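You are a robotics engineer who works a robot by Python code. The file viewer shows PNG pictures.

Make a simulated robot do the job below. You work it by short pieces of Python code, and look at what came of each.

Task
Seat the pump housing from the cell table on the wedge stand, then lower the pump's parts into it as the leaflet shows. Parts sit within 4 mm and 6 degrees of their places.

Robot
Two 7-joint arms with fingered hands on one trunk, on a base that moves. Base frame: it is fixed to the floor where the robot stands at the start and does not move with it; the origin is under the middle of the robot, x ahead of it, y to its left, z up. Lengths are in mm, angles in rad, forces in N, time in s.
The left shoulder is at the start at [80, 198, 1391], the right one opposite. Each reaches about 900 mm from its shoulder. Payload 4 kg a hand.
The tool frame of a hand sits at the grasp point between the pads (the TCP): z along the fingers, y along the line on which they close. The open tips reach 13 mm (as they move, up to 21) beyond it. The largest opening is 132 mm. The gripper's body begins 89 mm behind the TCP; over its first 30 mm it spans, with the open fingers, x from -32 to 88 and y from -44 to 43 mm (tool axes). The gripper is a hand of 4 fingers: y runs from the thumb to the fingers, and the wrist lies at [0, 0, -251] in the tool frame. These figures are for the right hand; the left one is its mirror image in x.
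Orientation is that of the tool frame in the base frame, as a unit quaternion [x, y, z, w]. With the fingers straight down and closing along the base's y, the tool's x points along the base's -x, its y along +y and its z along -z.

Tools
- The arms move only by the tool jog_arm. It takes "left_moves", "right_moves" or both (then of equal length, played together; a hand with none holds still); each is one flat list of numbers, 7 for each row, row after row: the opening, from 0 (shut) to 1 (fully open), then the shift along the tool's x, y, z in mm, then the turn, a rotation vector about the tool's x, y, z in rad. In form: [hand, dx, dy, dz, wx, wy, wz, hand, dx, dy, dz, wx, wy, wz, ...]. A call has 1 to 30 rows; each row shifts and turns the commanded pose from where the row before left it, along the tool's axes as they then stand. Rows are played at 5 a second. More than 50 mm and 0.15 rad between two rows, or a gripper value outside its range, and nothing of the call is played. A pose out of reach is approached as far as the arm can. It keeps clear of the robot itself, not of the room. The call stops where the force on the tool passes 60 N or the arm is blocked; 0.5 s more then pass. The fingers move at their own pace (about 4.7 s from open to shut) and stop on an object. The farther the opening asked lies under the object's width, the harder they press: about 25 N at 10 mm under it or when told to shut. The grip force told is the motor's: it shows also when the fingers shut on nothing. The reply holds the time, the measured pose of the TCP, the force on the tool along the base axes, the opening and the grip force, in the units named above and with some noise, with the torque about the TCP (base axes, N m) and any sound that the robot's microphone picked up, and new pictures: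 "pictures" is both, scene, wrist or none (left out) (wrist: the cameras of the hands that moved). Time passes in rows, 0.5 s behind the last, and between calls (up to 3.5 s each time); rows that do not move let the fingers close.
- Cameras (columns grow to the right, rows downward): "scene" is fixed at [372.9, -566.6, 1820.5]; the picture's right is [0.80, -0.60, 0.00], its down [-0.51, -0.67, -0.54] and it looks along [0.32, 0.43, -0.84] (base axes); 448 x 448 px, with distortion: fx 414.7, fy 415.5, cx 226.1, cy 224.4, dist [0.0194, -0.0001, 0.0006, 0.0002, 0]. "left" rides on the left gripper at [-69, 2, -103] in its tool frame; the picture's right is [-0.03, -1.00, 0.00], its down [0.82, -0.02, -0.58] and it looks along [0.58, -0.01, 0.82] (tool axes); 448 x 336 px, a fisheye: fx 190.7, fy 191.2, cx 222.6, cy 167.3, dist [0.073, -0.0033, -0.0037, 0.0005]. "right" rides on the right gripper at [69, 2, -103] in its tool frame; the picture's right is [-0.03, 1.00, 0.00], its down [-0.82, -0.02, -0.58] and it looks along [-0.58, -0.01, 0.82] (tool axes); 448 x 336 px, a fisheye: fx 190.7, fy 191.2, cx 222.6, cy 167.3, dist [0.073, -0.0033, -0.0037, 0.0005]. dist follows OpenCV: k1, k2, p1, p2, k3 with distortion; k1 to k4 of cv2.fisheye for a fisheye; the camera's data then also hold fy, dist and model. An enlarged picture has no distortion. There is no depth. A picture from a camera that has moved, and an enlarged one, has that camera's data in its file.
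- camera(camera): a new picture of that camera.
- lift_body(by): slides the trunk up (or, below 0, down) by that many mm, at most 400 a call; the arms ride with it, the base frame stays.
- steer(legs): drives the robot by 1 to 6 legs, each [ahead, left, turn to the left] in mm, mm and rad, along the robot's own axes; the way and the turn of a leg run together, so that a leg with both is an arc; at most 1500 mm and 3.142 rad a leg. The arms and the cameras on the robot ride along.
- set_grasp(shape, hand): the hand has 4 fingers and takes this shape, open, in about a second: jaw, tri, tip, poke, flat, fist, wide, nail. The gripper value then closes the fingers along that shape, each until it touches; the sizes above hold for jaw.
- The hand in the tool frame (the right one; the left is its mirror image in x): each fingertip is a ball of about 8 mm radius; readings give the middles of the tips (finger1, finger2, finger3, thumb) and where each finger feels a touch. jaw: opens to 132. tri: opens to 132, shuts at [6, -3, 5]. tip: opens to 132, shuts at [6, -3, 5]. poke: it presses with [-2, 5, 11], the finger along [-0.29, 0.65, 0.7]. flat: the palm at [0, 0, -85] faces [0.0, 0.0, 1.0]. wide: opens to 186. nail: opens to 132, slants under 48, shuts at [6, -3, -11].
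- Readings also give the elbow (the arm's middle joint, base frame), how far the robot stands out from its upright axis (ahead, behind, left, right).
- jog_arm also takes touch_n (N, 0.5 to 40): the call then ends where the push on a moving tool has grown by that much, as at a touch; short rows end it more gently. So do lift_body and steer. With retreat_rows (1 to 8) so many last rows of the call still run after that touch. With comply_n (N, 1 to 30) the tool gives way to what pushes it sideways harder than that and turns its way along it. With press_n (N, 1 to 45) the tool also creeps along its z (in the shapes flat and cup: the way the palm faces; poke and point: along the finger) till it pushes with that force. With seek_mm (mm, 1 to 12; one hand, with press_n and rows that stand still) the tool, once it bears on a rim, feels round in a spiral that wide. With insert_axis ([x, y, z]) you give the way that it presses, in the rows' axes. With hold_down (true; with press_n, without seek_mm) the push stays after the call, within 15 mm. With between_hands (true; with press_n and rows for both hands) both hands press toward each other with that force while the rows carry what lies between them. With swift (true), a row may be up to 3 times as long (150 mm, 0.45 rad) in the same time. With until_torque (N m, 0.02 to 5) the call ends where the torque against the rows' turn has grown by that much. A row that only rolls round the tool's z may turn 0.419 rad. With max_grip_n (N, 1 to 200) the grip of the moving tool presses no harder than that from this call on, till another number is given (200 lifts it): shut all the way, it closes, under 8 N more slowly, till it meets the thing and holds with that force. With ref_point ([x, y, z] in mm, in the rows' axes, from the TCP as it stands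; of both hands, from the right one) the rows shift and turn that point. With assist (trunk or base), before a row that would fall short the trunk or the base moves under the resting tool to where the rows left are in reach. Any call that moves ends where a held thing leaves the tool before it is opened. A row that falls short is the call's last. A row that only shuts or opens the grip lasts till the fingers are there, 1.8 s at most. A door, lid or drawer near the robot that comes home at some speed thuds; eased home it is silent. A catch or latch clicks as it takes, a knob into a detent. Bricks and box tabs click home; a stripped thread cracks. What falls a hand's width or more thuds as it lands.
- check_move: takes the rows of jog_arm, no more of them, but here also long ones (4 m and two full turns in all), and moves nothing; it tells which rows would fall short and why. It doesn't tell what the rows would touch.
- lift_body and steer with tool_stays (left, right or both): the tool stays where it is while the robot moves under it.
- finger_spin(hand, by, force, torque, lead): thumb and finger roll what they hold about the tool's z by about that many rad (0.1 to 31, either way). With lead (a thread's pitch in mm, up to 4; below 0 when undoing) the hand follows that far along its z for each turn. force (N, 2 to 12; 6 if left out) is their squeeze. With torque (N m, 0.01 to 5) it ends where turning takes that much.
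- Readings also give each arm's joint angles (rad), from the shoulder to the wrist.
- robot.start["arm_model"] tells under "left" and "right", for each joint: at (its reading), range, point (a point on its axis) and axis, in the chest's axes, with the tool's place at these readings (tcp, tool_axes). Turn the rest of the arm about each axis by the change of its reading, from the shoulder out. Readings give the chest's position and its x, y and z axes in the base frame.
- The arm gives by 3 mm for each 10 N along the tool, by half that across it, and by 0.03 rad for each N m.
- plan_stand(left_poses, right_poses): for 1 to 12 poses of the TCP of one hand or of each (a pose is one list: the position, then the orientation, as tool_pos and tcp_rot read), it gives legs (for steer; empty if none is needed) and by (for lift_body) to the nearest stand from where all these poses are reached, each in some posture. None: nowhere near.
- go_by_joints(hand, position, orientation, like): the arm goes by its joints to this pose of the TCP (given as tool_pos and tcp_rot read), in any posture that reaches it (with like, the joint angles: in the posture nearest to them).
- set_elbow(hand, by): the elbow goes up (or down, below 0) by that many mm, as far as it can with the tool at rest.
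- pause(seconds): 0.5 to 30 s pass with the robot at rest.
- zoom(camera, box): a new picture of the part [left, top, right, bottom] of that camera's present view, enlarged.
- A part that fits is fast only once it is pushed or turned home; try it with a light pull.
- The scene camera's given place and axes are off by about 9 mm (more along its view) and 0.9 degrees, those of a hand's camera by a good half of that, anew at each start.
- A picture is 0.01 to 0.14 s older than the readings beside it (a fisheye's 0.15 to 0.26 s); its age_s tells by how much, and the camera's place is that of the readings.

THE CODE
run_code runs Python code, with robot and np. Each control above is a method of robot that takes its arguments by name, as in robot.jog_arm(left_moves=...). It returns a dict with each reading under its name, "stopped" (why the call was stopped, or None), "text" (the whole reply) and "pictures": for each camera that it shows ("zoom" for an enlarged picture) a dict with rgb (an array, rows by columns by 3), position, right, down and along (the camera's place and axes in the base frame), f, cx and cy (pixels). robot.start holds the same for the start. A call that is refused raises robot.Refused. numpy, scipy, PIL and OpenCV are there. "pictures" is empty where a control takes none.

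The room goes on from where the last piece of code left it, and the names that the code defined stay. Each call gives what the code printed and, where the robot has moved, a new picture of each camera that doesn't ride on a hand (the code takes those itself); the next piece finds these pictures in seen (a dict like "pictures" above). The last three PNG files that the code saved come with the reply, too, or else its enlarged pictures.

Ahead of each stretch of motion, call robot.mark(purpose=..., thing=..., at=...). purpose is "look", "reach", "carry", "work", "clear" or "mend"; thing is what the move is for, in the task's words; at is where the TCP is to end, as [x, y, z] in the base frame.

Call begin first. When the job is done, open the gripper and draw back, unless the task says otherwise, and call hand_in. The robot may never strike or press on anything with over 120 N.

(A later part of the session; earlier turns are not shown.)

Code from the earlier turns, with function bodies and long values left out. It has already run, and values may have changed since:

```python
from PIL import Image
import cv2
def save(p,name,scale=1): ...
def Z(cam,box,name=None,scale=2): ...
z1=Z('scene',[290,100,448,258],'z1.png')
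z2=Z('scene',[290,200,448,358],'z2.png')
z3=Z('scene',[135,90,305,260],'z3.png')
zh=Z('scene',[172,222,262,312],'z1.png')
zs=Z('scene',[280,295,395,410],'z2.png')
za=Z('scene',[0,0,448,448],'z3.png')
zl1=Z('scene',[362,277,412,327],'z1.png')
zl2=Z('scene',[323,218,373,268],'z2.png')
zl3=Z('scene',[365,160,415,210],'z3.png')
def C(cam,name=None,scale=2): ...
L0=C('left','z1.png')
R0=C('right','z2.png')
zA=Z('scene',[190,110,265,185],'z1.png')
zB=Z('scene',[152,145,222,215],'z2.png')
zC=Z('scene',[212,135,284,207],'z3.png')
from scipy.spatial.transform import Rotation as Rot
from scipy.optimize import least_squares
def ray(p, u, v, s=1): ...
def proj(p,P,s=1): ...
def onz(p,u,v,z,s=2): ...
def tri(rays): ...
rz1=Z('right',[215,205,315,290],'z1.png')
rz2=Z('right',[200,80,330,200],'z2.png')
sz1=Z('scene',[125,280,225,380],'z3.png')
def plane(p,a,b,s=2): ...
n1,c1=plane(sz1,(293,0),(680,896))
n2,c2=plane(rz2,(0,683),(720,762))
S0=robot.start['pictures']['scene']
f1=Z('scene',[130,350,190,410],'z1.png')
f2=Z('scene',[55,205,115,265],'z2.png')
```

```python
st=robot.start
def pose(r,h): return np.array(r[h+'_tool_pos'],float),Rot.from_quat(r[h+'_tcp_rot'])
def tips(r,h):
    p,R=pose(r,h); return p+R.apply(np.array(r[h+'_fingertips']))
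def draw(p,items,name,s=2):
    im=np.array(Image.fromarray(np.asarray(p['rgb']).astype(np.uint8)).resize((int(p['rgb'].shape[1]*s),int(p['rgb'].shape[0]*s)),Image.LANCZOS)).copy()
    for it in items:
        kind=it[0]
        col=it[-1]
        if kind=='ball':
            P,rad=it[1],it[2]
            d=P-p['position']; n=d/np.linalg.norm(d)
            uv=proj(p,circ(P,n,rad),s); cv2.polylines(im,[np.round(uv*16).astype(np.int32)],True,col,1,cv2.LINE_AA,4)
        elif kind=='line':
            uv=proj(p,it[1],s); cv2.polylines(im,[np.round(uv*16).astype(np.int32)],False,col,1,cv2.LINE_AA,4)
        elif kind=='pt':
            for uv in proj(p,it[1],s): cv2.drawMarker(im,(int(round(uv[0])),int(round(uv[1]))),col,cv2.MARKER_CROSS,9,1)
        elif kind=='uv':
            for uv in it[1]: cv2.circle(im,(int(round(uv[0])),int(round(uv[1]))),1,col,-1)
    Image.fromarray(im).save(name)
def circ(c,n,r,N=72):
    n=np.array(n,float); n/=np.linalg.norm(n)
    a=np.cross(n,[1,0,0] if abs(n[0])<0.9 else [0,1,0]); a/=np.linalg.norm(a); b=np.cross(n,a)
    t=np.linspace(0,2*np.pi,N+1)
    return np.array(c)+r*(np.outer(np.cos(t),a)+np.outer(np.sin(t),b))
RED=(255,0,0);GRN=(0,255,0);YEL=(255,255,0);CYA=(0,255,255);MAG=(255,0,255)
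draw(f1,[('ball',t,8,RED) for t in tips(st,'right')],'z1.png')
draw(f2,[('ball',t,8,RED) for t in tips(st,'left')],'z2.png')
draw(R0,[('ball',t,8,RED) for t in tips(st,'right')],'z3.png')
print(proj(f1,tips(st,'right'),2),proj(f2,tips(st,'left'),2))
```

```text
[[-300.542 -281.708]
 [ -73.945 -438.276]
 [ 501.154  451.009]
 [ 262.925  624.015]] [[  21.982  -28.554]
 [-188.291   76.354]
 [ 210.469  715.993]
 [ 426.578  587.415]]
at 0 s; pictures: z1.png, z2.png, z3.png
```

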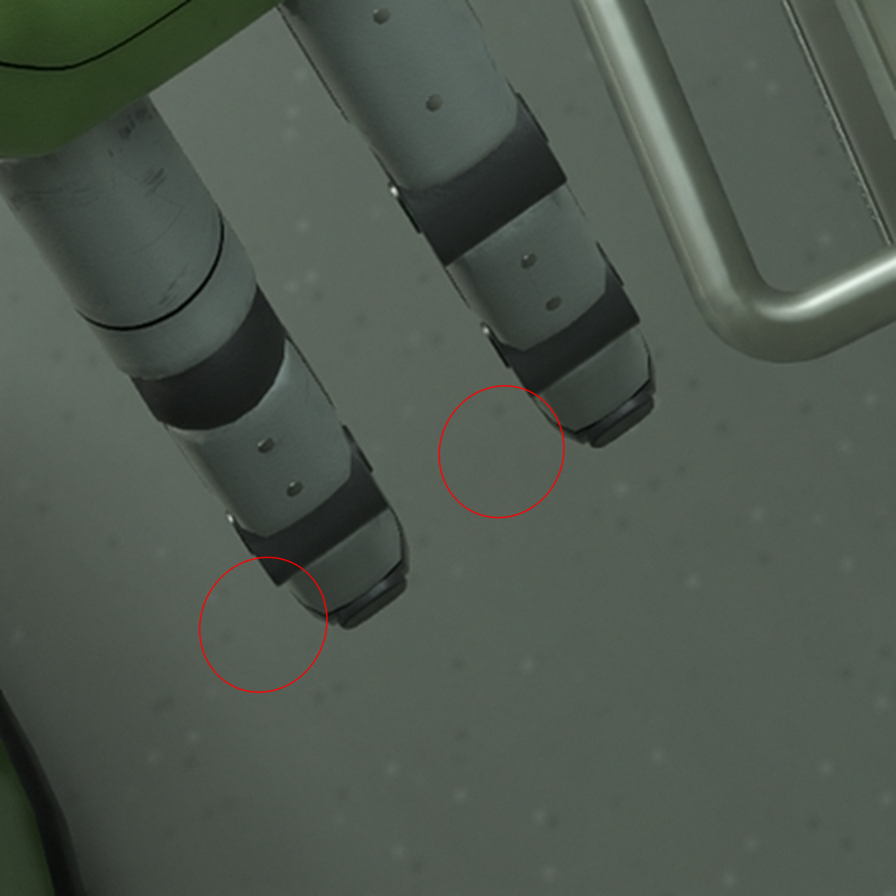

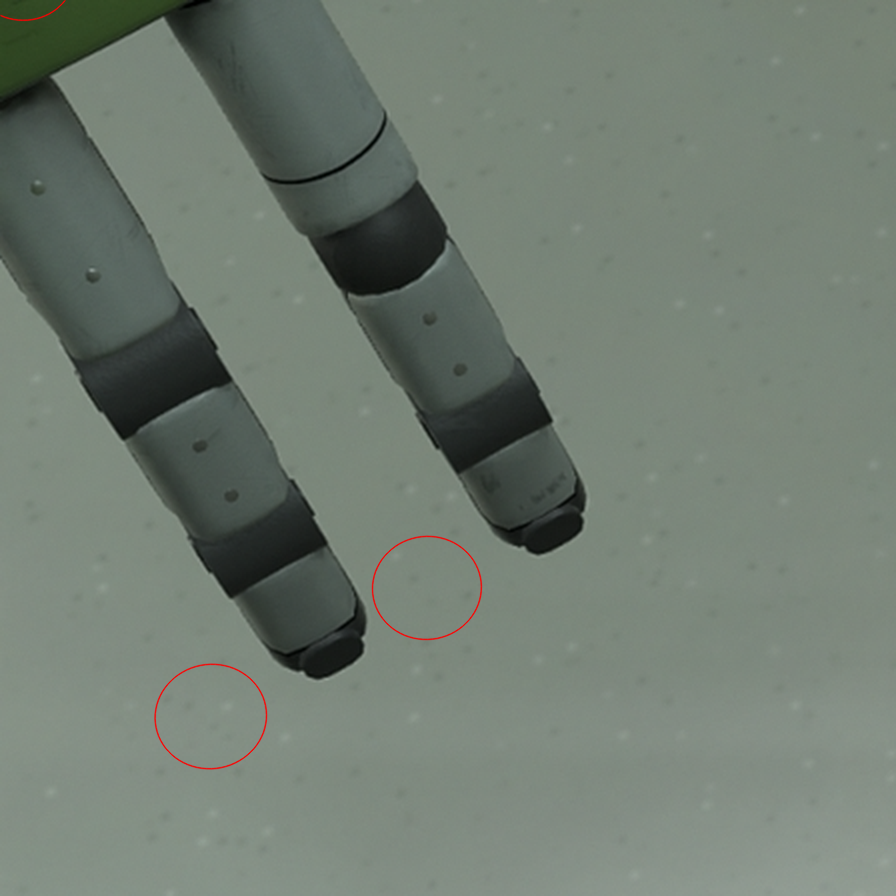

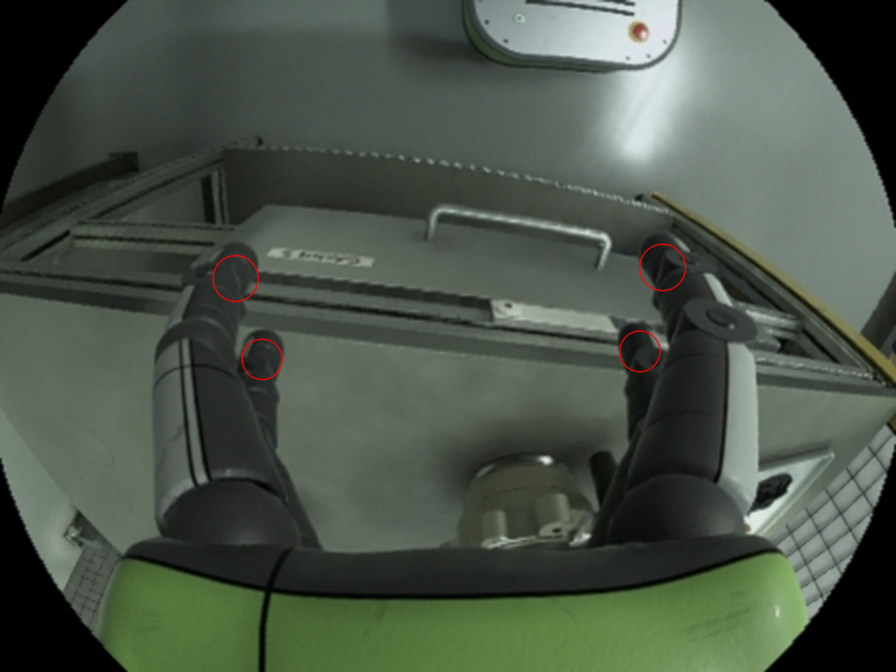

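```python
t1=Z('right',[85,110,165,200]); t2=Z('right',[290,105,370,195])
draw(t1,[('ball',t,8,RED) for t in tips(st,'right')],'z1.png')
draw(t2,[('ball',t,8,RED) for t in tips(st,'right')],'z2.png')
b1=Z('scene',[10,320,140,448],'z3.png')
print(t1['along'],t1['f'],t1['cx'],t1['cy'])
```

```text
[ 0.577 -0.015 -0.816] 801.7 693.8 287.0
at 0 s; pictures: z1.png, z2.png, z3.png
```

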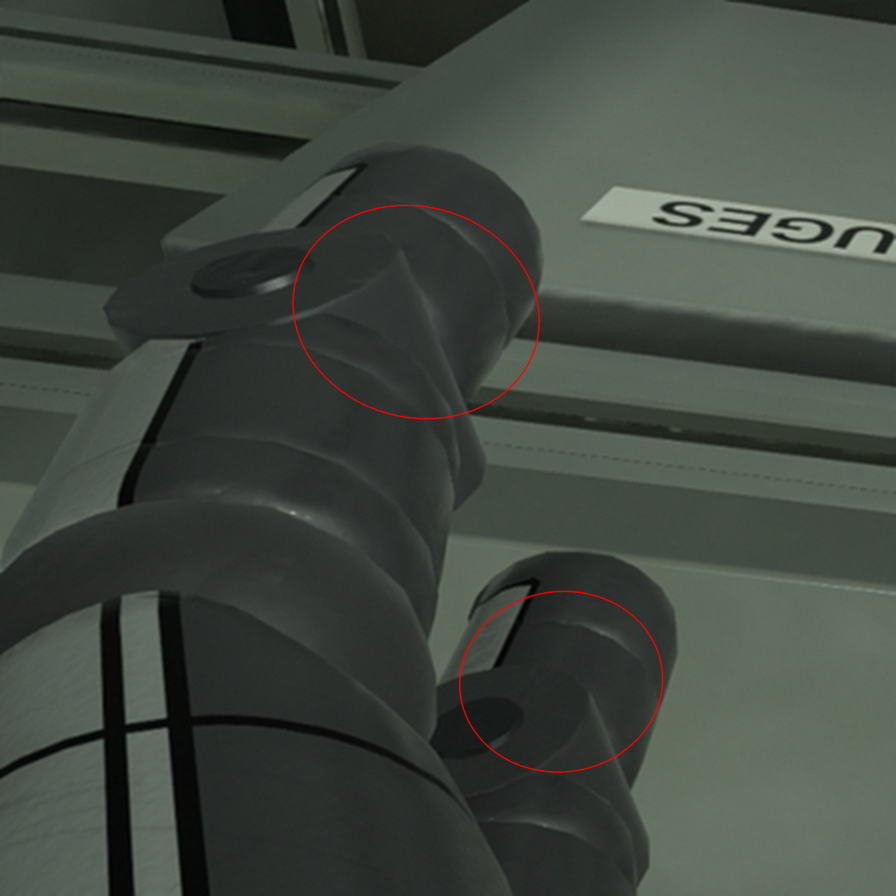

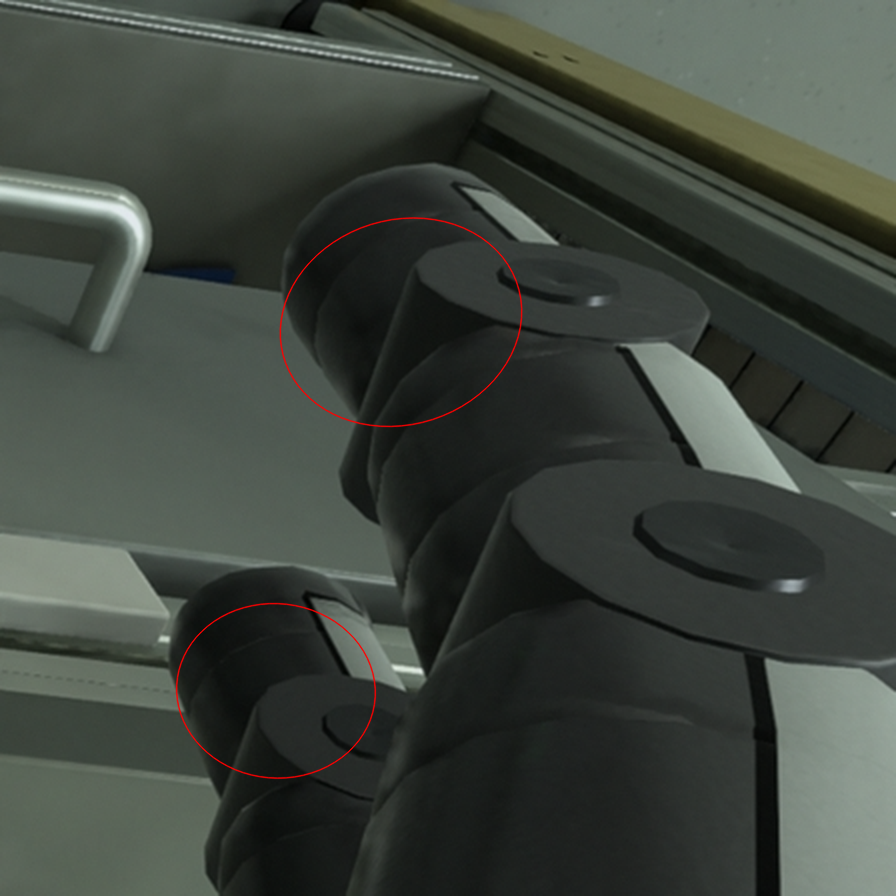

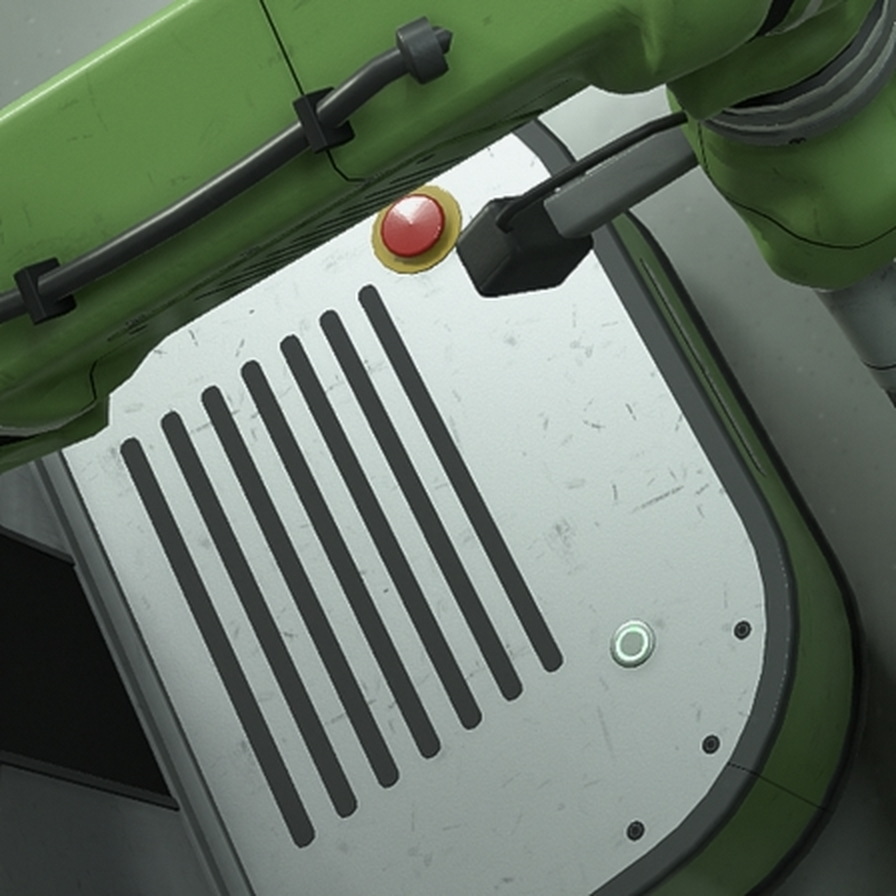

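```python
b2=Z('left',[188,80,290,182],'z1.png')
b3=Z('right',[228,0,345,60],'z2.png')
b4=Z('left',[305,10,440,110],'z3.png')
```

```text
at 0 s; pictures: z1.png, z2.png, z3.png
```

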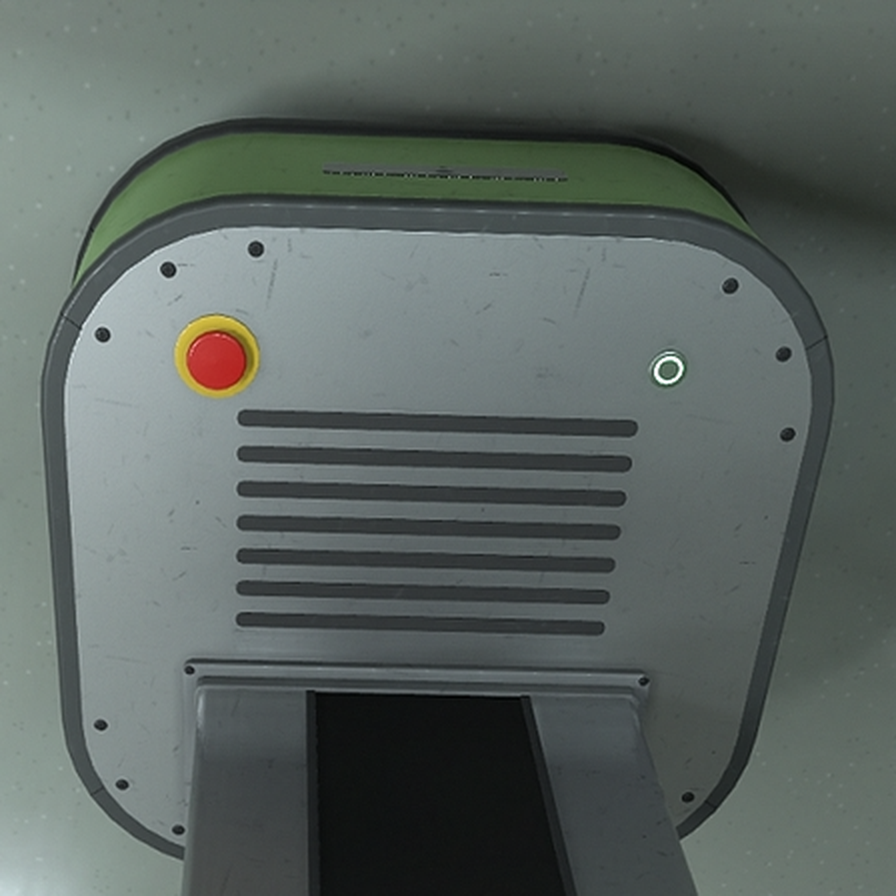

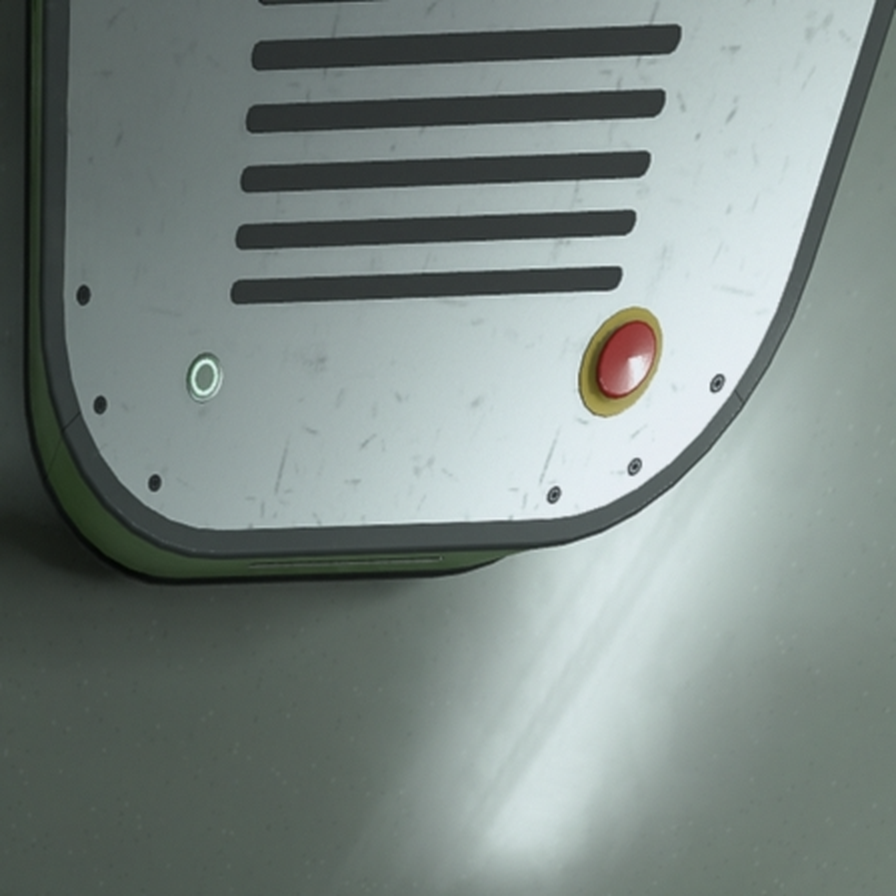

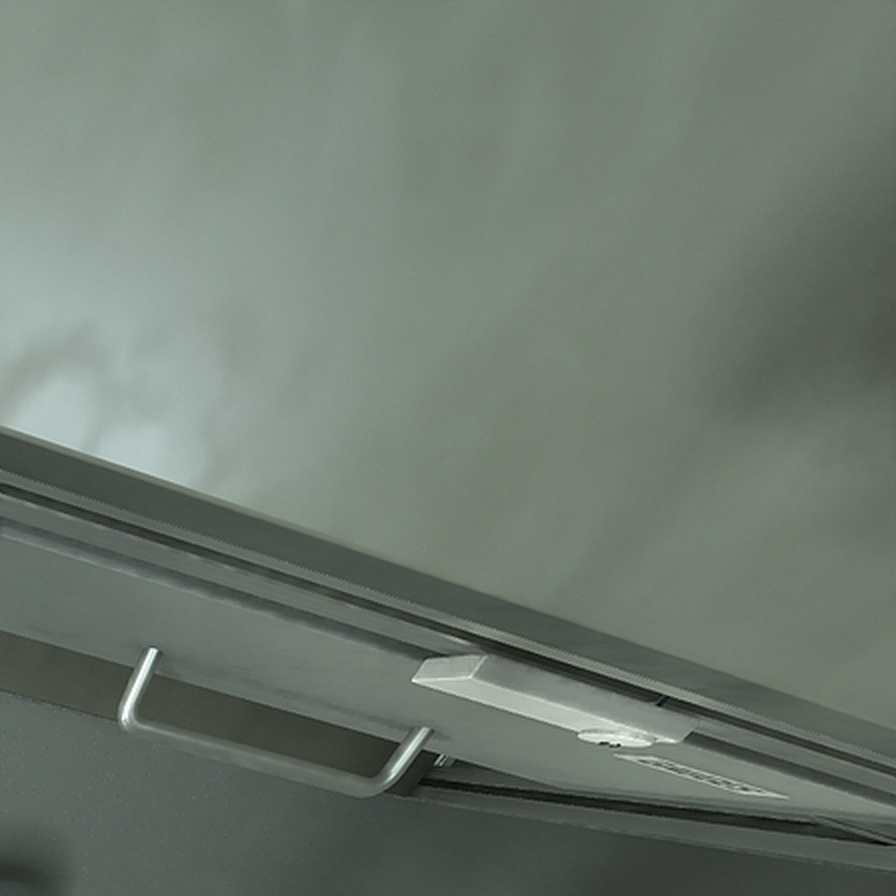

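```python
r=robot.camera(camera='right'); print(r['text']); print(r.keys()); print(repr(r['pictures']['right']['along']), r['pictures']['right']['position'])
print(st['pictures'].keys())
def axes(p):
    M=np.stack([p['right'],p['down'],p['along']],1); U,_,Vt=np.linalg.svd(M); return U@Vt
CAL={'scene':np.zeros(6),'right':np.zeros(6),'left':np.zeros(6)}
def cor(p,cam=None,c=None,e=None):
    cam=cam or p['cam']
    c=CAL[cam] if c is None else c
    if e is None: e=ST.get(p.get('st'),None)
    M=axes(p); M2=M@Rot.from_rotvec(c[3:]).as_matrix(); pos=p['position']+M@c[:3]
    if e is not None:
        M2=Rot.from_rotvec(e[3:]).as_matrix()@M2; pos=pos+e[:3]
    q=dict(p); q['position']=pos; q['right'],q['down'],q['along']=M2[:,0],M2[:,1],M2[:,2]
    return q
ST={}
for p in (z1,z2,z3,zh,zs,za,zl1,zl2,zl3,zA,zB,zC,sz1,f1,f2,b1,S0): p['cam']='scene'
for p in (R0,rz1,rz2,t1,t2,b3): p['cam']='right'; p['st']='R0'
for p in (L0,b2,b4): p['cam']='left'; p['st']='L0'
OBS=[]  # (name,pic,u,v,sigma_px)
def ob(p,d,sig=2):
    for k,uv in d.items(): OBS.append((k,p,uv[0],uv[1],sig))
ob(b1,dict(s1=(742,629),s2=(711,744),s3=(635,830),btn=(631,642),yel=(417,229)))
ob(b2,dict(s1=(730,286),s2=(783,354),s3=(787,434),btn=(668,370),yel=(217,356),s4=(256,248),s5=(168,269),s6=(103,334)))
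ob(b3,dict(s1=(154,482),s2=(100,404),s3=(83,294),btn=(204,376),yel=(620,361),s4=(554,494),s5=(634,466),s6=(717,382)))
ob(zh,dict(lug0=(204,562),hex0=(186,491),lev0=(76,565))); ob(rz1,dict(lug0=(519,554),hex0=(614,622),lev0=(653,502)))
ob(sz1,dict(screw=(427,438),pc1=(454,456),pc2=(311,127)),3); ob(rz2,dict(screw=(337,556),pc1=(294,592),pc2=(692,639)),3); ob(b4,dict(screw=(610,745),pc1=(681,742),pc2=(469,677)),3)
KNOWN={}
tr=tips(st,'right'); tl=tips(st,'left')
KNOWN.update(r3=(tr[2],1.2),r4=(tr[3],1.2),l3=(tl[2],1.2),l4=(tl[3],1.2))
ob(f1,dict(r3=(592,380),r4=(346,562)),5); ob(f2,dict(l3=(311,620),l4=(532,497)),5)
# fingertips in the hand camera: known relative to the given camera
CT=np.array([69,2,-103.]); 
R_tool0=Rot.from_quat([0,1,0,0]).as_matrix()
MC=R_tool0.T@axes(R0); print('cam axes in tool',MC.T)
def toolpt(p,q):  # tool-frame point to base via the picture's given pose (right hand)
    Rt=axes(p)@MC.T; return p['position']+(np.array(q)-CT)@Rt.T
nom=np.array([[18,74.3,5],[-18,74.3,5],[-18,-74.3,5],[18,-74.3,5]])
TOBS=[(t2,nom[0],403,268,5),(t2,nom[1],268,652,5),(t1,nom[2],575,641,5),(t1,nom[3],419,251,5)]
LEVEL=[['s1','s2','s3','s4','s5','s6']]
def bundle(verbose=True,sp=0.6,sr=0.0015):
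    names=sorted({o[0] for o in OBS}); sts=sorted({o[1]['st'] for o in OBS if 'st' in o[1]})
    X0=[]
    for n in names:
        X0.append(KNOWN[n][0] if n in KNOWN else tri([ray(cor(o[1]),o[2],o[3],2) for o in OBS if o[0]==n])[0])
    x0=np.concatenate([CAL['scene'],CAL['right'],CAL['left'],np.zeros(6*len(sts)),np.ravel(X0)])
    pics={}
    for i,o in enumerate(OBS): pics.setdefault(id(o[1]),[]).append(i)
    def unpack(x):
        cal=dict(scene=x[:6],right=x[6:12],left=x[12:18]); E={s:x[18+6*i:24+6*i] for i,s in enumerate(sts)}
        X=dict(zip(names,x[18+6*len(sts):].reshape(-1,3))); return cal,E,X
    def res(x,show=False):
        cal,E,X=unpack(x); out=[]
        for idx in pics.values():
            p=OBS[idx[0]][1]; q=cor(p,c=cal[p['cam']],e=E.get(p.get('st'),np.zeros(6)))
            uv=proj(q,np.array([X[OBS[i][0]] for i in idx]),2)
            d=uv-np.array([OBS[i][2:4] for i in idx])
            out.append((d/np.array([OBS[i][4] for i in idx])[:,None]).ravel())
            if show:
                bad=[(OBS[i][0],dd.round(1).tolist()) for i,dd in zip(idx,d) if np.abs(dd).max()>1.5*OBS[i][4]]
                if bad: print(p['cam'],p.get('st'),bad)
        for p,qq,u,v,sg in TOBS:
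            d=proj(cor(p,c=cal['right'],e=np.zeros(6)),toolpt(p,qq),2)[0]-[u,v]; out.append(d/sg)
            if show: print('tip',d.round(1),end=' ')
        for n,(P,s) in KNOWN.items():
            if n in X: out.append((X[n]-P)/s)
        for L in LEVEL:
            zz=np.array([X[n][2] for n in L if n in X]); out.append((zz-zz.mean())/0.5)
        out.append(cal['scene']/np.array([6,6,10,.011,.011,.011]))
        for h in('right','left'): out.append(cal[h]/np.array([3,3,5,.006,.006,.006]))
        for s in sts: out.append(E[s]/np.array([sp]*3+[sr]*3))
        return np.concatenate(out)
    sc=np.concatenate([np.tile([1,1,1,.002,.002,.002],3+len(sts)),np.ones(3*len(names))])
    s=least_squares(res,x0,x_scale=sc); cal,E,X=unpack(s.x)
    CAL.update(cal); ST.update(E)
    if verbose:
        res(s.x,True); cov=np.sqrt(np.diag(np.linalg.inv(s.jac.T@s.jac)))
        print('\ncost',s.cost,len(s.fun)-len(s.x))
        for i,k in enumerate(cal): print(k,cal[k][:3].round(1),(cal[k][3:]*1000).round(1),'+-',cov[6*i:6*i+3].round(1),(cov[6*i+3:6*i+6]*1000).round(1))
        for k in E: print(k,E[k][:3].round(1),(E[k][3:]*1000).round(1))
    return X
X=bundle()
for k,v in X.items(): print(k,v.round(1))
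n1,c1=plane(cor(sz1),(293,0),(680,896)); n2,c2=plane(cor(rz2),(0,683),(720,762))
for y in (-400,-250,-100,100):
    print(y,np.linalg.solve(np.array([n1,n2,[0,1,0]]),[c1,c2,y]))
```

```text
taken
dict_keys(['stopped', 'text', 'taken', 'pictures'])
array([ 0.577, -0.015, -0.816]) [ 295.9 -276.  1091.4]
dict_keys(['scene', 'right', 'left'])
cam axes in tool [[-0.026  1.     0.   ]
 [-0.816 -0.021 -0.578]
 [-0.577 -0.015  0.816]]
tip [-1.   5.5] tip [ 2.7 -5.9] tip [-3.9 -6.7] tip [-0.   5.8] 
cost 10.667373486156867 52
scene [-3.1  4.4  8.7] [ -7.2 -14.7  -9.8] +- [3.1 3.3 3.6] [3.5 3.4 2.9]
right [-1.   5.3 -2.7] [ 2.6 -2.6  0.1] +- [0.6 0.5 0.3] [3.7 3.5 2.1]
left [-0.3 -0.9 -2.7] [ 2.9  3.9 -0.9] +- [2.5 2.  1.8] [3.9 4.2 3.5]
L0 [0.1 0.  0. ] [-0.2 -0.2  0.2]
R0 [0.  0.4 0.1] [0.2 0.1 0.1]
btn [ 142.1 -129.   249.4]
hex0 [ 535.  -198.9  995. ]
l3 [360.6  15.  980.9]
l4 [397.7  14.9 981.1]
lev0 [ 506.8 -197.7  991.1]
lug0 [ 530.3 -212.   987. ]
pc1 [ 449.7 -244.9  860.4]
pc2 [ 467.2 -144.4  860.2]
r3 [ 384.  -351.8  980.7]
r4 [ 347.2 -352.   980.2]
s1 [ 189.7 -155.8  247.1]
s2 [ 152.3 -193.   247. ]
s3 [ 104.6 -205.2  247.1]
s4 [202.9 104.6 247.1]
s5 [190.6 152.1 247.1]
s6 [153.3 189.3 247.1]
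screw [ 447.4 -233.   848.7]
yel [142.8 125.5 248.2]
-400 [ 428.75  -400.     903.875]
-250 [ 456.127 -250.     900.562]
-100 [ 483.504 -100.     897.248]
100 [520.007 100.    892.83 ]
at 0 s; pictures: none, as the robot has not moved
```

```python
ZT=900
def fitcirc(p,pts,z,s=2):
    P=np.array([onz(cor(p),u,v,z,s) for u,v in pts])[:,:2]
    A=np.c_[2*P,np.ones(len(P))]; sol=np.linalg.lstsq(A,(P**2).sum(1),rcond=None)[0]
    r=np.sqrt(sol[2]+sol[0]**2+sol[1]**2); return np.array([sol[0],sol[1],z]),round(2*r,1)
def hgt(p,u,v,xy,s=2):
    P,e=tri([ray(cor(p),u,v,s),(np.array([xy[0],xy[1],0.]),np.array([0,0,1.]))]); return round(P[2],1),e[0]
print('housing rim out',fitcirc(zh,[(190,410),(780,410),(480,148),(490,675),(690,222),(270,590)],990))
print('housing rim in',fitcirc(zh,[(249,430),(728,430),(485,221),(490,638)],982))
print('hole',fitcirc(zh,[(392,555),(597,555),(495,461),(420,621),(570,618)],906))
print('shaft disc top',c:=fitcirc(zB,[(389,670),(752,665),(590,521),(570,811),(440,770),(700,563)],ZT+10)); print(hgt(zB,537,378,c[0]),hgt(zB,540,412,c[0]))
print(' dia',np.linalg.norm(onz(cor(zB),540,660,ZT+10)-onz(cor(zB),598,657,ZT+10)),np.linalg.norm(onz(cor(zB),517,390,ZT+100)-onz(cor(zB),559,388,ZT+100)))
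print('black',c:=fitcirc(zB,[(133,320),(549,315),(340,159),(340,482)],ZT+5)); print(hgt(zB,334,277,c[0]))
print(' hub',fitcirc(zB,[(280,278),(388,276),(334,235),(334,320)],ZT+20),fitcirc(zB,[(303,278),(364,276),(334,254),(334,301)],ZT+20))
print('imp1',c:=fitcirc(zA,[(94,460),(423,458),(260,338),(258,582)],ZT+5)); print(hgt(zA,255,412,c[0]))
print(' hub',fitcirc(zA,[(206,413),(304,411),(255,376),(255,449)],ZT+25),fitcirc(zA,[(226,413),(284,411),(255,391),(255,433)],ZT+25))
print('imp2',c:=fitcirc(zA,[(483,270),(803,270),(640,154),(643,387)],ZT+5)); print(hgt(zA,643,221,c[0]))
print('cover',c:=fitcirc(zC,[(52,470),(537,470),(295,283),(295,660)],ZT+10)); print(hgt(zC,294,431,c[0]))
print(' hub',fitcirc(zC,[(227,431),(361,431),(294,380),(294,483)],ZT+22),fitcirc(zC,[(266,431),(323,431),(294,410),(294,453)],ZT+22))
print('washer',c:=fitcirc(zC,[(617,251),(756,251),(686,198),(686,304)],ZT+10),fitcirc(zC,[(658,251),(714,251),(686,230),(686,272)],ZT+10))
print('cap',c:=fitcirc(zC,[(706,378),(805,378),(755,339),(755,414)],ZT+18))
for uv in [(32,392),(572,105),(862,370),(297,718)]: print('tray',onz(cor(z3),*uv,ZT+14))
# stand top as a rectangle
cs=[(93,329),(671,133),(853,518),(231,725)]
rs=[ray(cor(zs),*c,2) for c in cs]; o=rs[0][0]; D=np.array([r[1] for r in rs])
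k=np.linalg.solve(np.stack([D[1],-D[2],D[3]],1),D[0]); K=np.r_[1,k]
for d0 in (930,960):
    P=o+D*K[:,None]*d0; print(P)
    a=P[1]-P[0]; b=P[3]-P[0]; n=np.cross(b,a); n/=np.linalg.norm(n)
    print(np.linalg.norm(a),np.linalg.norm(b),np.degrees(np.arccos(a@b/np.linalg.norm(a)/np.linalg.norm(b))),n,np.degrees(np.arccos(n[2])))
for uv in [(66,412),(182,737),(778,562)]: print('stand foot',onz(cor(zs),*uv,ZT))
print('leaflet',onz(cor(z1),39,582,ZT),onz(cor(z2),614,826,ZT))
```

```text
housing rim out (array([ 601.569, -217.699,  990.   ]), np.float64(130.2))
housing rim in (array([ 601.212, -219.212,  982.   ]), np.float64(105.2))
hole (array([ 603.153, -216.628,  906.   ]), np.float64(49.1))
shaft disc top (array([685.76 ,  12.582, 910.   ]), np.float64(74.9))
(np.float64(1004.3), 0.0) (np.float64(993.8), 0.1)
 dia 12.117947045181506 8.168132330456157
black (array([699.323, 123.364, 905.   ]), np.float64(91.3))
(np.float64(918.6), 0.1)
 hub (array([698.663, 122.262, 920.   ]), np.float64(23.7)) (array([698.548, 122.282, 920.   ]), np.float64(13.2))
imp1 (array([819.765, 133.628, 905.   ]), np.float64(79.6))
(np.float64(921.1), 0.1)
 hub (array([817.551, 130.644, 925.   ]), np.float64(23.5)) (array([817.619, 130.742, 925.   ]), np.float64(13.7))
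imp2 (array([933.338, 128.082, 905.   ]), np.float64(79.9))
(np.float64(921.3), 0.2)
cover (array([819.753,  16.991, 910.   ]), np.float64(107.9))
(np.float64(922.4), 0.1)
 hub (array([819.767,  17.391, 922.   ]), np.float64(29.5)) (array([819.81 ,  17.258, 922.   ]), np.float64(12.4))
washer (array([930.214,  14.355, 910.   ]), np.float64(32.0)) (array([930.068,  14.348, 910.   ]), np.float64(12.8))
cap (array([914.227, -28.712, 918.   ]), np.float64(22.0))
tray [621.507 195.638 914.   ]
tray [984.938 197.485 914.   ]
tray [986.691 -55.393 914.   ]
tray [622.119 -58.656 914.   ]
[[ 637.107 -426.378  930.364]
 [ 788.341 -483.674  964.646]
 [ 747.816 -582.679  971.005]
 [ 596.582 -525.383  936.723]]
165.31732576568677 107.1662370792364 90.77035059031533 [-0.171  0.133  0.976] 12.502423693263106
[[ 645.691 -421.94   901.963]
 [ 801.803 -481.084  937.351]
 [ 759.971 -583.282  943.915]
 [ 603.859 -524.138  908.527]]
170.65014272587032 110.62321246888918 90.77035059031532 [-0.171  0.133  0.976] 12.502423693263077
stand foot [ 624.843 -434.914  900.   ]
stand foot [ 593.556 -518.345  900.   ]
stand foot [ 754.386 -580.26   900.   ]
leaflet [ 893.676 -155.482  900.   ] [ 819.937 -572.565  900.   ]
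at 0 s; pictures: none, as the robot has not moved
```

```python
def ortho(p,c,ex,ey,half,N=896,name=None):
    g=(np.arange(N)-(N-1)/2)*2*half/N
    A,B=np.meshgrid(g,-g); P=np.array(c)+A.reshape(-1,1)*np.array(ex)+B.reshape(-1,1)*np.array(ey)
    uv=proj(cor(p),P).reshape(N,N,2).astype(np.float32)
    im=cv2.remap(np.asarray(p['rgb']).astype(np.uint8),uv[...,0],uv[...,1],cv2.INTER_CUBIC)
    if name: Image.fromarray(im).save(name)
    return im
ortho(zh,[601.5,-217.7,988],[1,0,0],[0,1,0],112,name='z1.png')
# leaflet plane
A=onz(cor(z1),39,582,ZT+3); B=onz(cor(z2),614,826,ZT+3); ex=(B-A)/np.linalg.norm(B-A)
o,d=ray(cor(z1),464,49,2); T=o+d*((A-o)@ex)/(d@ex); ey=(T-A)/np.linalg.norm(T-A); print(A,B,T,np.linalg.norm(B-A),np.linalg.norm(T-A),ey)
LA,Lex,Ley=A,ex,ey; Ln=np.cross(ex,ey)
def onplane(p,u,v,P0,n,s=2):
    o,d=ray(cor(p),u,v,s); return o+d*((P0-o)@n)/(d@n)
ortho(zl1,onplane(zl1,480,470,A,Ln),ex,ey,45,name='z2.png')
zz=Z('scene',[290,100,448,350]); zz['cam']='scene'
ortho(zz,A+ex*212+ey*150,ex,ey,220,name='z3.png');
```

```text
[ 891.954 -156.828  903.   ] [ 818.458 -572.536  903.   ] [1039.605 -182.932 1167.669] 422.15551880699616 304.1904565691535 [ 0.485 -0.086  0.87 ]
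at 0 s; pictures: z1.png, z2.png, z3.png
```

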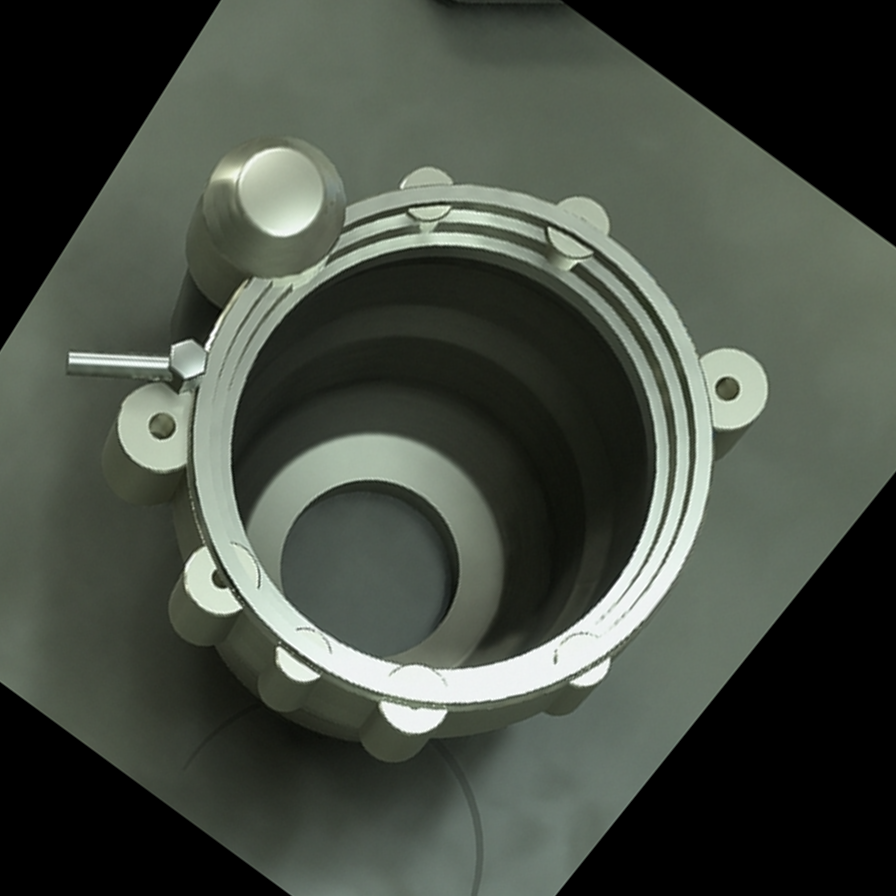

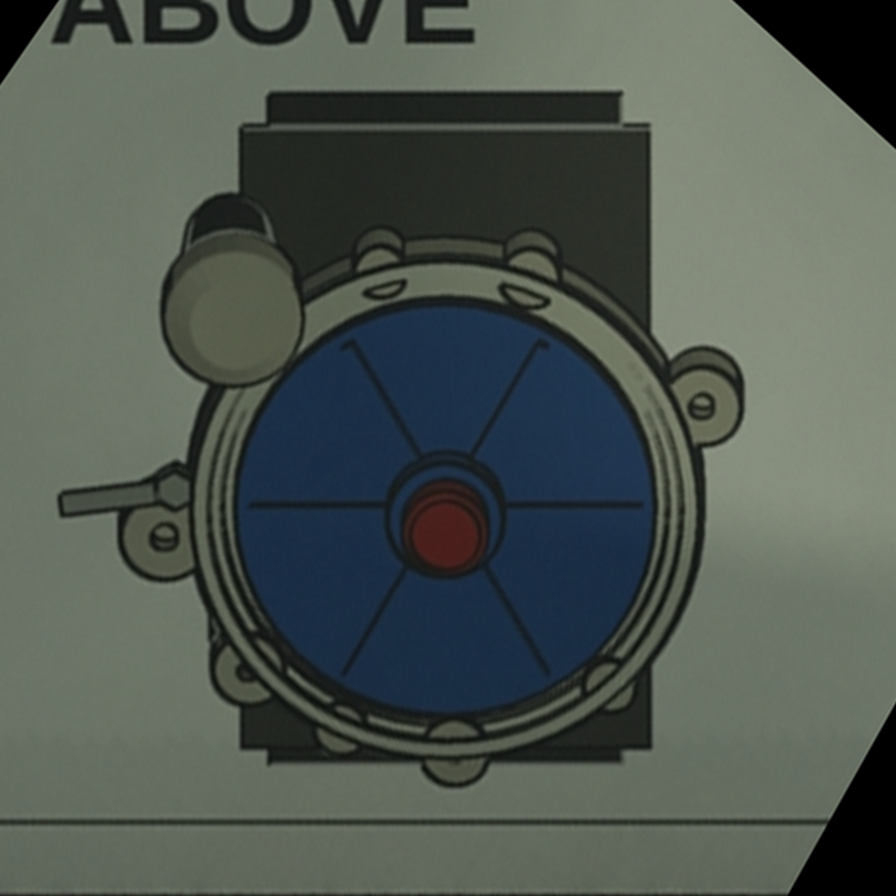

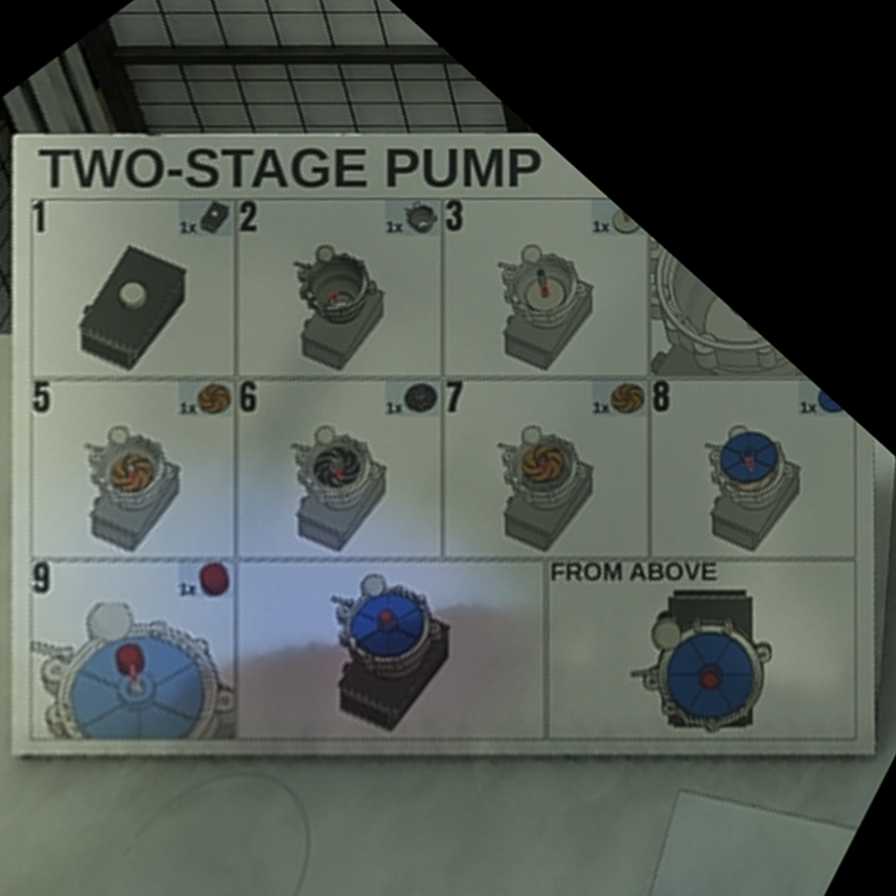

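```python
print('base front top',onz(cor(b2),440,200,240),'bottom',onz(cor(b2),440,122,30),'side',onz(cor(b2),833,400,240), onz(cor(b3),300,583,30), onz(cor(b1),862,660,30), onz(cor(b1),830,810,30),onz(cor(b1),760,420,30))
for uv in [(250,117),(150,150),(90,225),(620,130),(700,172)]: print(onz(cor(b2),*uv,30))
n1,c1=plane(cor(rz2),(0,80),(896,228)); n2,c2=plane(cor(L0),(350,52),(620,105))
for y in (-400,-100,200): print('shelf',y,np.linalg.solve(np.array([n1,n2,[0,1,0]]),[c1,c2,y]))
print('table corner',onz(cor(za),200,293,ZT),onz(cor(za),585,162,ZT), 'post foot',onz(cor(L0),345,55,0),onz(cor(R0),652,194,0),onz(cor(za),298,553,0))
AM=st['arm_model']
def fk(h,q):
    m=AM[h]; R=np.eye(3); t=np.zeros(3); pts=[]
    for i in range(7):
        a=np.array(m['axis'][i]); p=np.array(m['point'][i]); pts.append(R@p+t)
        Ri=Rot.from_rotvec(a/np.linalg.norm(a)*(q[i]-m['at'][i])).as_matrix()
        t=t+R@(p-Ri@p); R=R@Ri
    return R@np.array(m['tcp'])+t, R@np.array(m['tool_axes']).T, np.array(pts)
def Rz(a): return Rot.from_rotvec([0,0,a]).as_matrix()
def toolR(h,camdeg,n=(0,0,1)):
    # fingers along -n, camera towards azimuth camdeg
    a=np.radians(camdeg); c=np.array([np.cos(a),np.sin(a),0]); x=c if h=='right' else -c
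    z=np.array([0,0,-1.]); R=np.stack([x,np.cross(z,x),z],1)
    n=np.array(n,float)/np.linalg.norm(n); ax=np.cross([0,0,1],n); s=np.linalg.norm(ax)
    return (Rot.from_rotvec(ax/s*np.arcsin(s)).as_matrix() if s>1e-9 else np.eye(3))@R
def ik(h,P,R,base,cz=1391,q0=None,margin=0.06):
    B=Rz(base[2]); Pc=B.T@(np.array(P)-[base[0],base[1],cz]); Rc=B.T@R
    rg=np.array(AM[h]['range']); q0=np.array(AM[h]['at'] if q0 is None else q0,float)
    def f(q):
        p,r,_=fk(h,q); return np.r_[p-Pc,300*Rot.from_matrix(r@Rc.T).as_rotvec(),0.3*(q-q0)[:6]]
    s=least_squares(f,np.clip(q0,rg[:,0]+margin+1e-3,rg[:,1]-margin-1e-3),bounds=(rg[:,0]+margin,rg[:,1]-margin))
    return s.x,np.linalg.norm(s.fun[:6])
nS=np.array([-0.194,0.074,0.978]); cS=np.array([697,-504,945.])
Lk={'shaft':([686,13,985],toolR('left',180)),'shaft up':([686,13,1120],toolR('left',180)),'mid':([670,-200,1160],toolR('left',170)),'imp2':([933,128,912],toolR('left',180)),'black':([699,123,912],toolR('left',180)),'blackup':([699,123,1050],toolR('left',180)),'wash':([930,14,905],toolR('left',180)),'st hi':(cS+nS*220,toolR('left',160,nS)),'st lo':(cS+nS*30,toolR('left',160,nS))}
Rk={'hous':([598,-218,965],toolR('right',177.5)),'hous up':([598,-218,1100],toolR('right',177.5)),'st':(cS+nS*70,toolR('right',77,nS)),'st hi':(cS+nS*170,toolR('right',77,nS))}
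ql=np.array(AM['left']['at']); ql[6]=0.8
for base,cz in [((205,-130,-0.45),1391),((205,-130,-0.45),1320),((190,-110,-0.6),1340)]:
    print(base,cz)
    for k,(P,R) in Lk.items(): q,e=ik('left',P,R,base,cz,ql); print('  L',k,q.round(2),round(e,1))
    for k,(P,R) in Rk.items(): q,e=ik('right',P,R,base,cz); print('  R',k,q.round(2),round(e,1))
pp=lambda P,R: list(map(float,P))+list(map(float,Rot.from_matrix(R).as_quat()))
print(robot.plan_stand(left_poses=[pp(*v) for v in Lk.values()],right_poses=[pp(*v) for v in Rk.values()])['text'])
```

```text
base front top [228.909   6.328 240.   ] bottom [223.195 -10.547  30.   ] side [ 123.39  -229.696  240.   ] [229.498   4.276  30.   ] [ 211.911 -153.908   30.   ] [ 159.595 -210.438   30.   ] [227.854  -3.403  30.   ]
[222.841 112.742  30.   ]
[200.685 178.019  30.   ]
[151.464 219.676  30.   ]
[ 221.532 -128.13    30.   ]
[ 196.845 -184.91    30.   ]
shelf -400 [ 468.78  -400.      -1.947]
shelf -100 [ 497.663 -100.     140.865]
shelf 200 [526.546 200.    283.677]
table corner [563.402 338.524 900.   ] [1204.67  221.28  900.  ] post foot [559.209 350.955   0.   ] [559.076 346.422   0.   ] [560.995 343.296   0.   ]
(205, -130, -0.45) 1391
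  L shaft [ 0.45 -0.62  1.26  1.36  2.01  2.67  0.45] 0.0
  L shaft up [ 0.45 -0.8   1.6   1.38  1.9   2.8   0.33] 58.0
  L mid [-0.16 -0.44  1.6   1.04  1.9   2.8   0.76] 75.9
  L imp2 [0.65 0.78 0.23 0.52 2.56 1.85 0.79] 0.0
  L black [ 0.76 -0.43  1.    1.27  2.28  2.33  0.39] 0.0
  L blackup [ 0.76 -0.6   1.6   1.05  1.9   2.8   0.02] 1.5
  L wash [0.45 0.66 0.32 0.57 2.53 1.89 0.96] 0.0
  L st hi [-0.65  0.6   0.86  0.68  1.9   2.63  1.16] 0.0
  L st lo [-0.61  0.63  0.45  0.64  2.4   1.9   1.66] 0.0
  R hous [-0.74 -0.1   0.91  1.15  2.11  2.56  0.88] 0.0
  R hous up [-0.74 -0.18  1.6   0.63  1.9   2.8   0.67] 7.2
  R st [-0.15  0.12  0.83  1.09  2.28  2.3   2.22] 0.0
  R st hi [-0.15  0.09  1.11  1.05  1.92  2.76  1.86] 0.0
(205, -130, -0.45) 1320
  L shaft [ 0.45 -0.76  1.6   1.23  1.9   2.8   0.33] 11.6
  L shaft up [ 0.45 -0.85  1.6   1.56  1.9   2.8   0.33] 108.0
  L mid [-0.16 -0.33  1.6   1.03  1.9   2.8   0.76] 124.8
  L imp2 [0.65 0.7  0.42 0.6  2.4  2.14 0.63] 0.0
  L black [ 0.76 -0.48  1.21  1.26  2.03  2.65  0.15] 0.0
  L blackup [ 0.76 -0.61  1.6   1.17  1.9   2.8   0.02] 54.0
  L wash [0.45 0.6  0.49 0.65 2.38 2.18 0.81] 0.0
  L st hi [-0.65  0.73  0.97  0.5   1.74  2.8   1.  ] 0.0
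  L st lo [-0.61  0.64  0.57  0.68  2.27  2.14  1.51] 0.0
  R hous [-0.74 -0.16  1.25  0.95  1.9   2.8   0.67] 0.0
  R hous up [-0.74  0.11  1.6   0.35  1.9   2.8   0.67] 51.7
  R st [-0.15  0.17  0.95  1.06  2.07  2.6   2.  ] 0.0
  R st hi [-0.15  0.11  1.48  0.67  1.89  2.8   1.82] 0.0
(190, -110, -0.6) 1340
  L shaft [ 0.61 -0.76  1.57  1.23  1.9   2.8   0.32] 0.0
  L shaft up [ 0.61 -0.87  1.6   1.54  1.9   2.8   0.32] 94.3
  L mid [-0.   -0.46  1.6   1.15  1.9   2.8   0.76] 113.9
  L imp2 [0.81 0.68 0.4  0.6  2.43 2.08 0.66] 0.0
  L black [ 0.93 -0.47  1.14  1.29  2.1   2.57  0.2 ] 0.0
  L blackup [ 0.93 -0.62  1.6   1.16  1.9   2.8  -0.  ] 40.1
  L wash [0.61 0.58 0.48 0.65 2.41 2.12 0.83] 0.0
  L st hi [-0.51  0.65  0.99  0.56  1.75  2.79  1.02] 0.0
  L st lo [-0.46  0.59  0.58  0.7   2.29  2.1   1.54] 0.0
  R hous [-0.81  0.08  0.95  1.    1.97  2.72  0.66] 0.0
  R hous up [-0.81  0.15  1.6   0.3   1.9   2.8   0.59] 8.2
  R st [-0.28  0.39  0.74  0.93  2.25  2.36  2.16] 0.0
  R st hi [-0.28  0.4   0.99  0.86  1.89  2.8   1.8 ] 0.0
legs: None
by: None
at 0 s; pictures: scene
```

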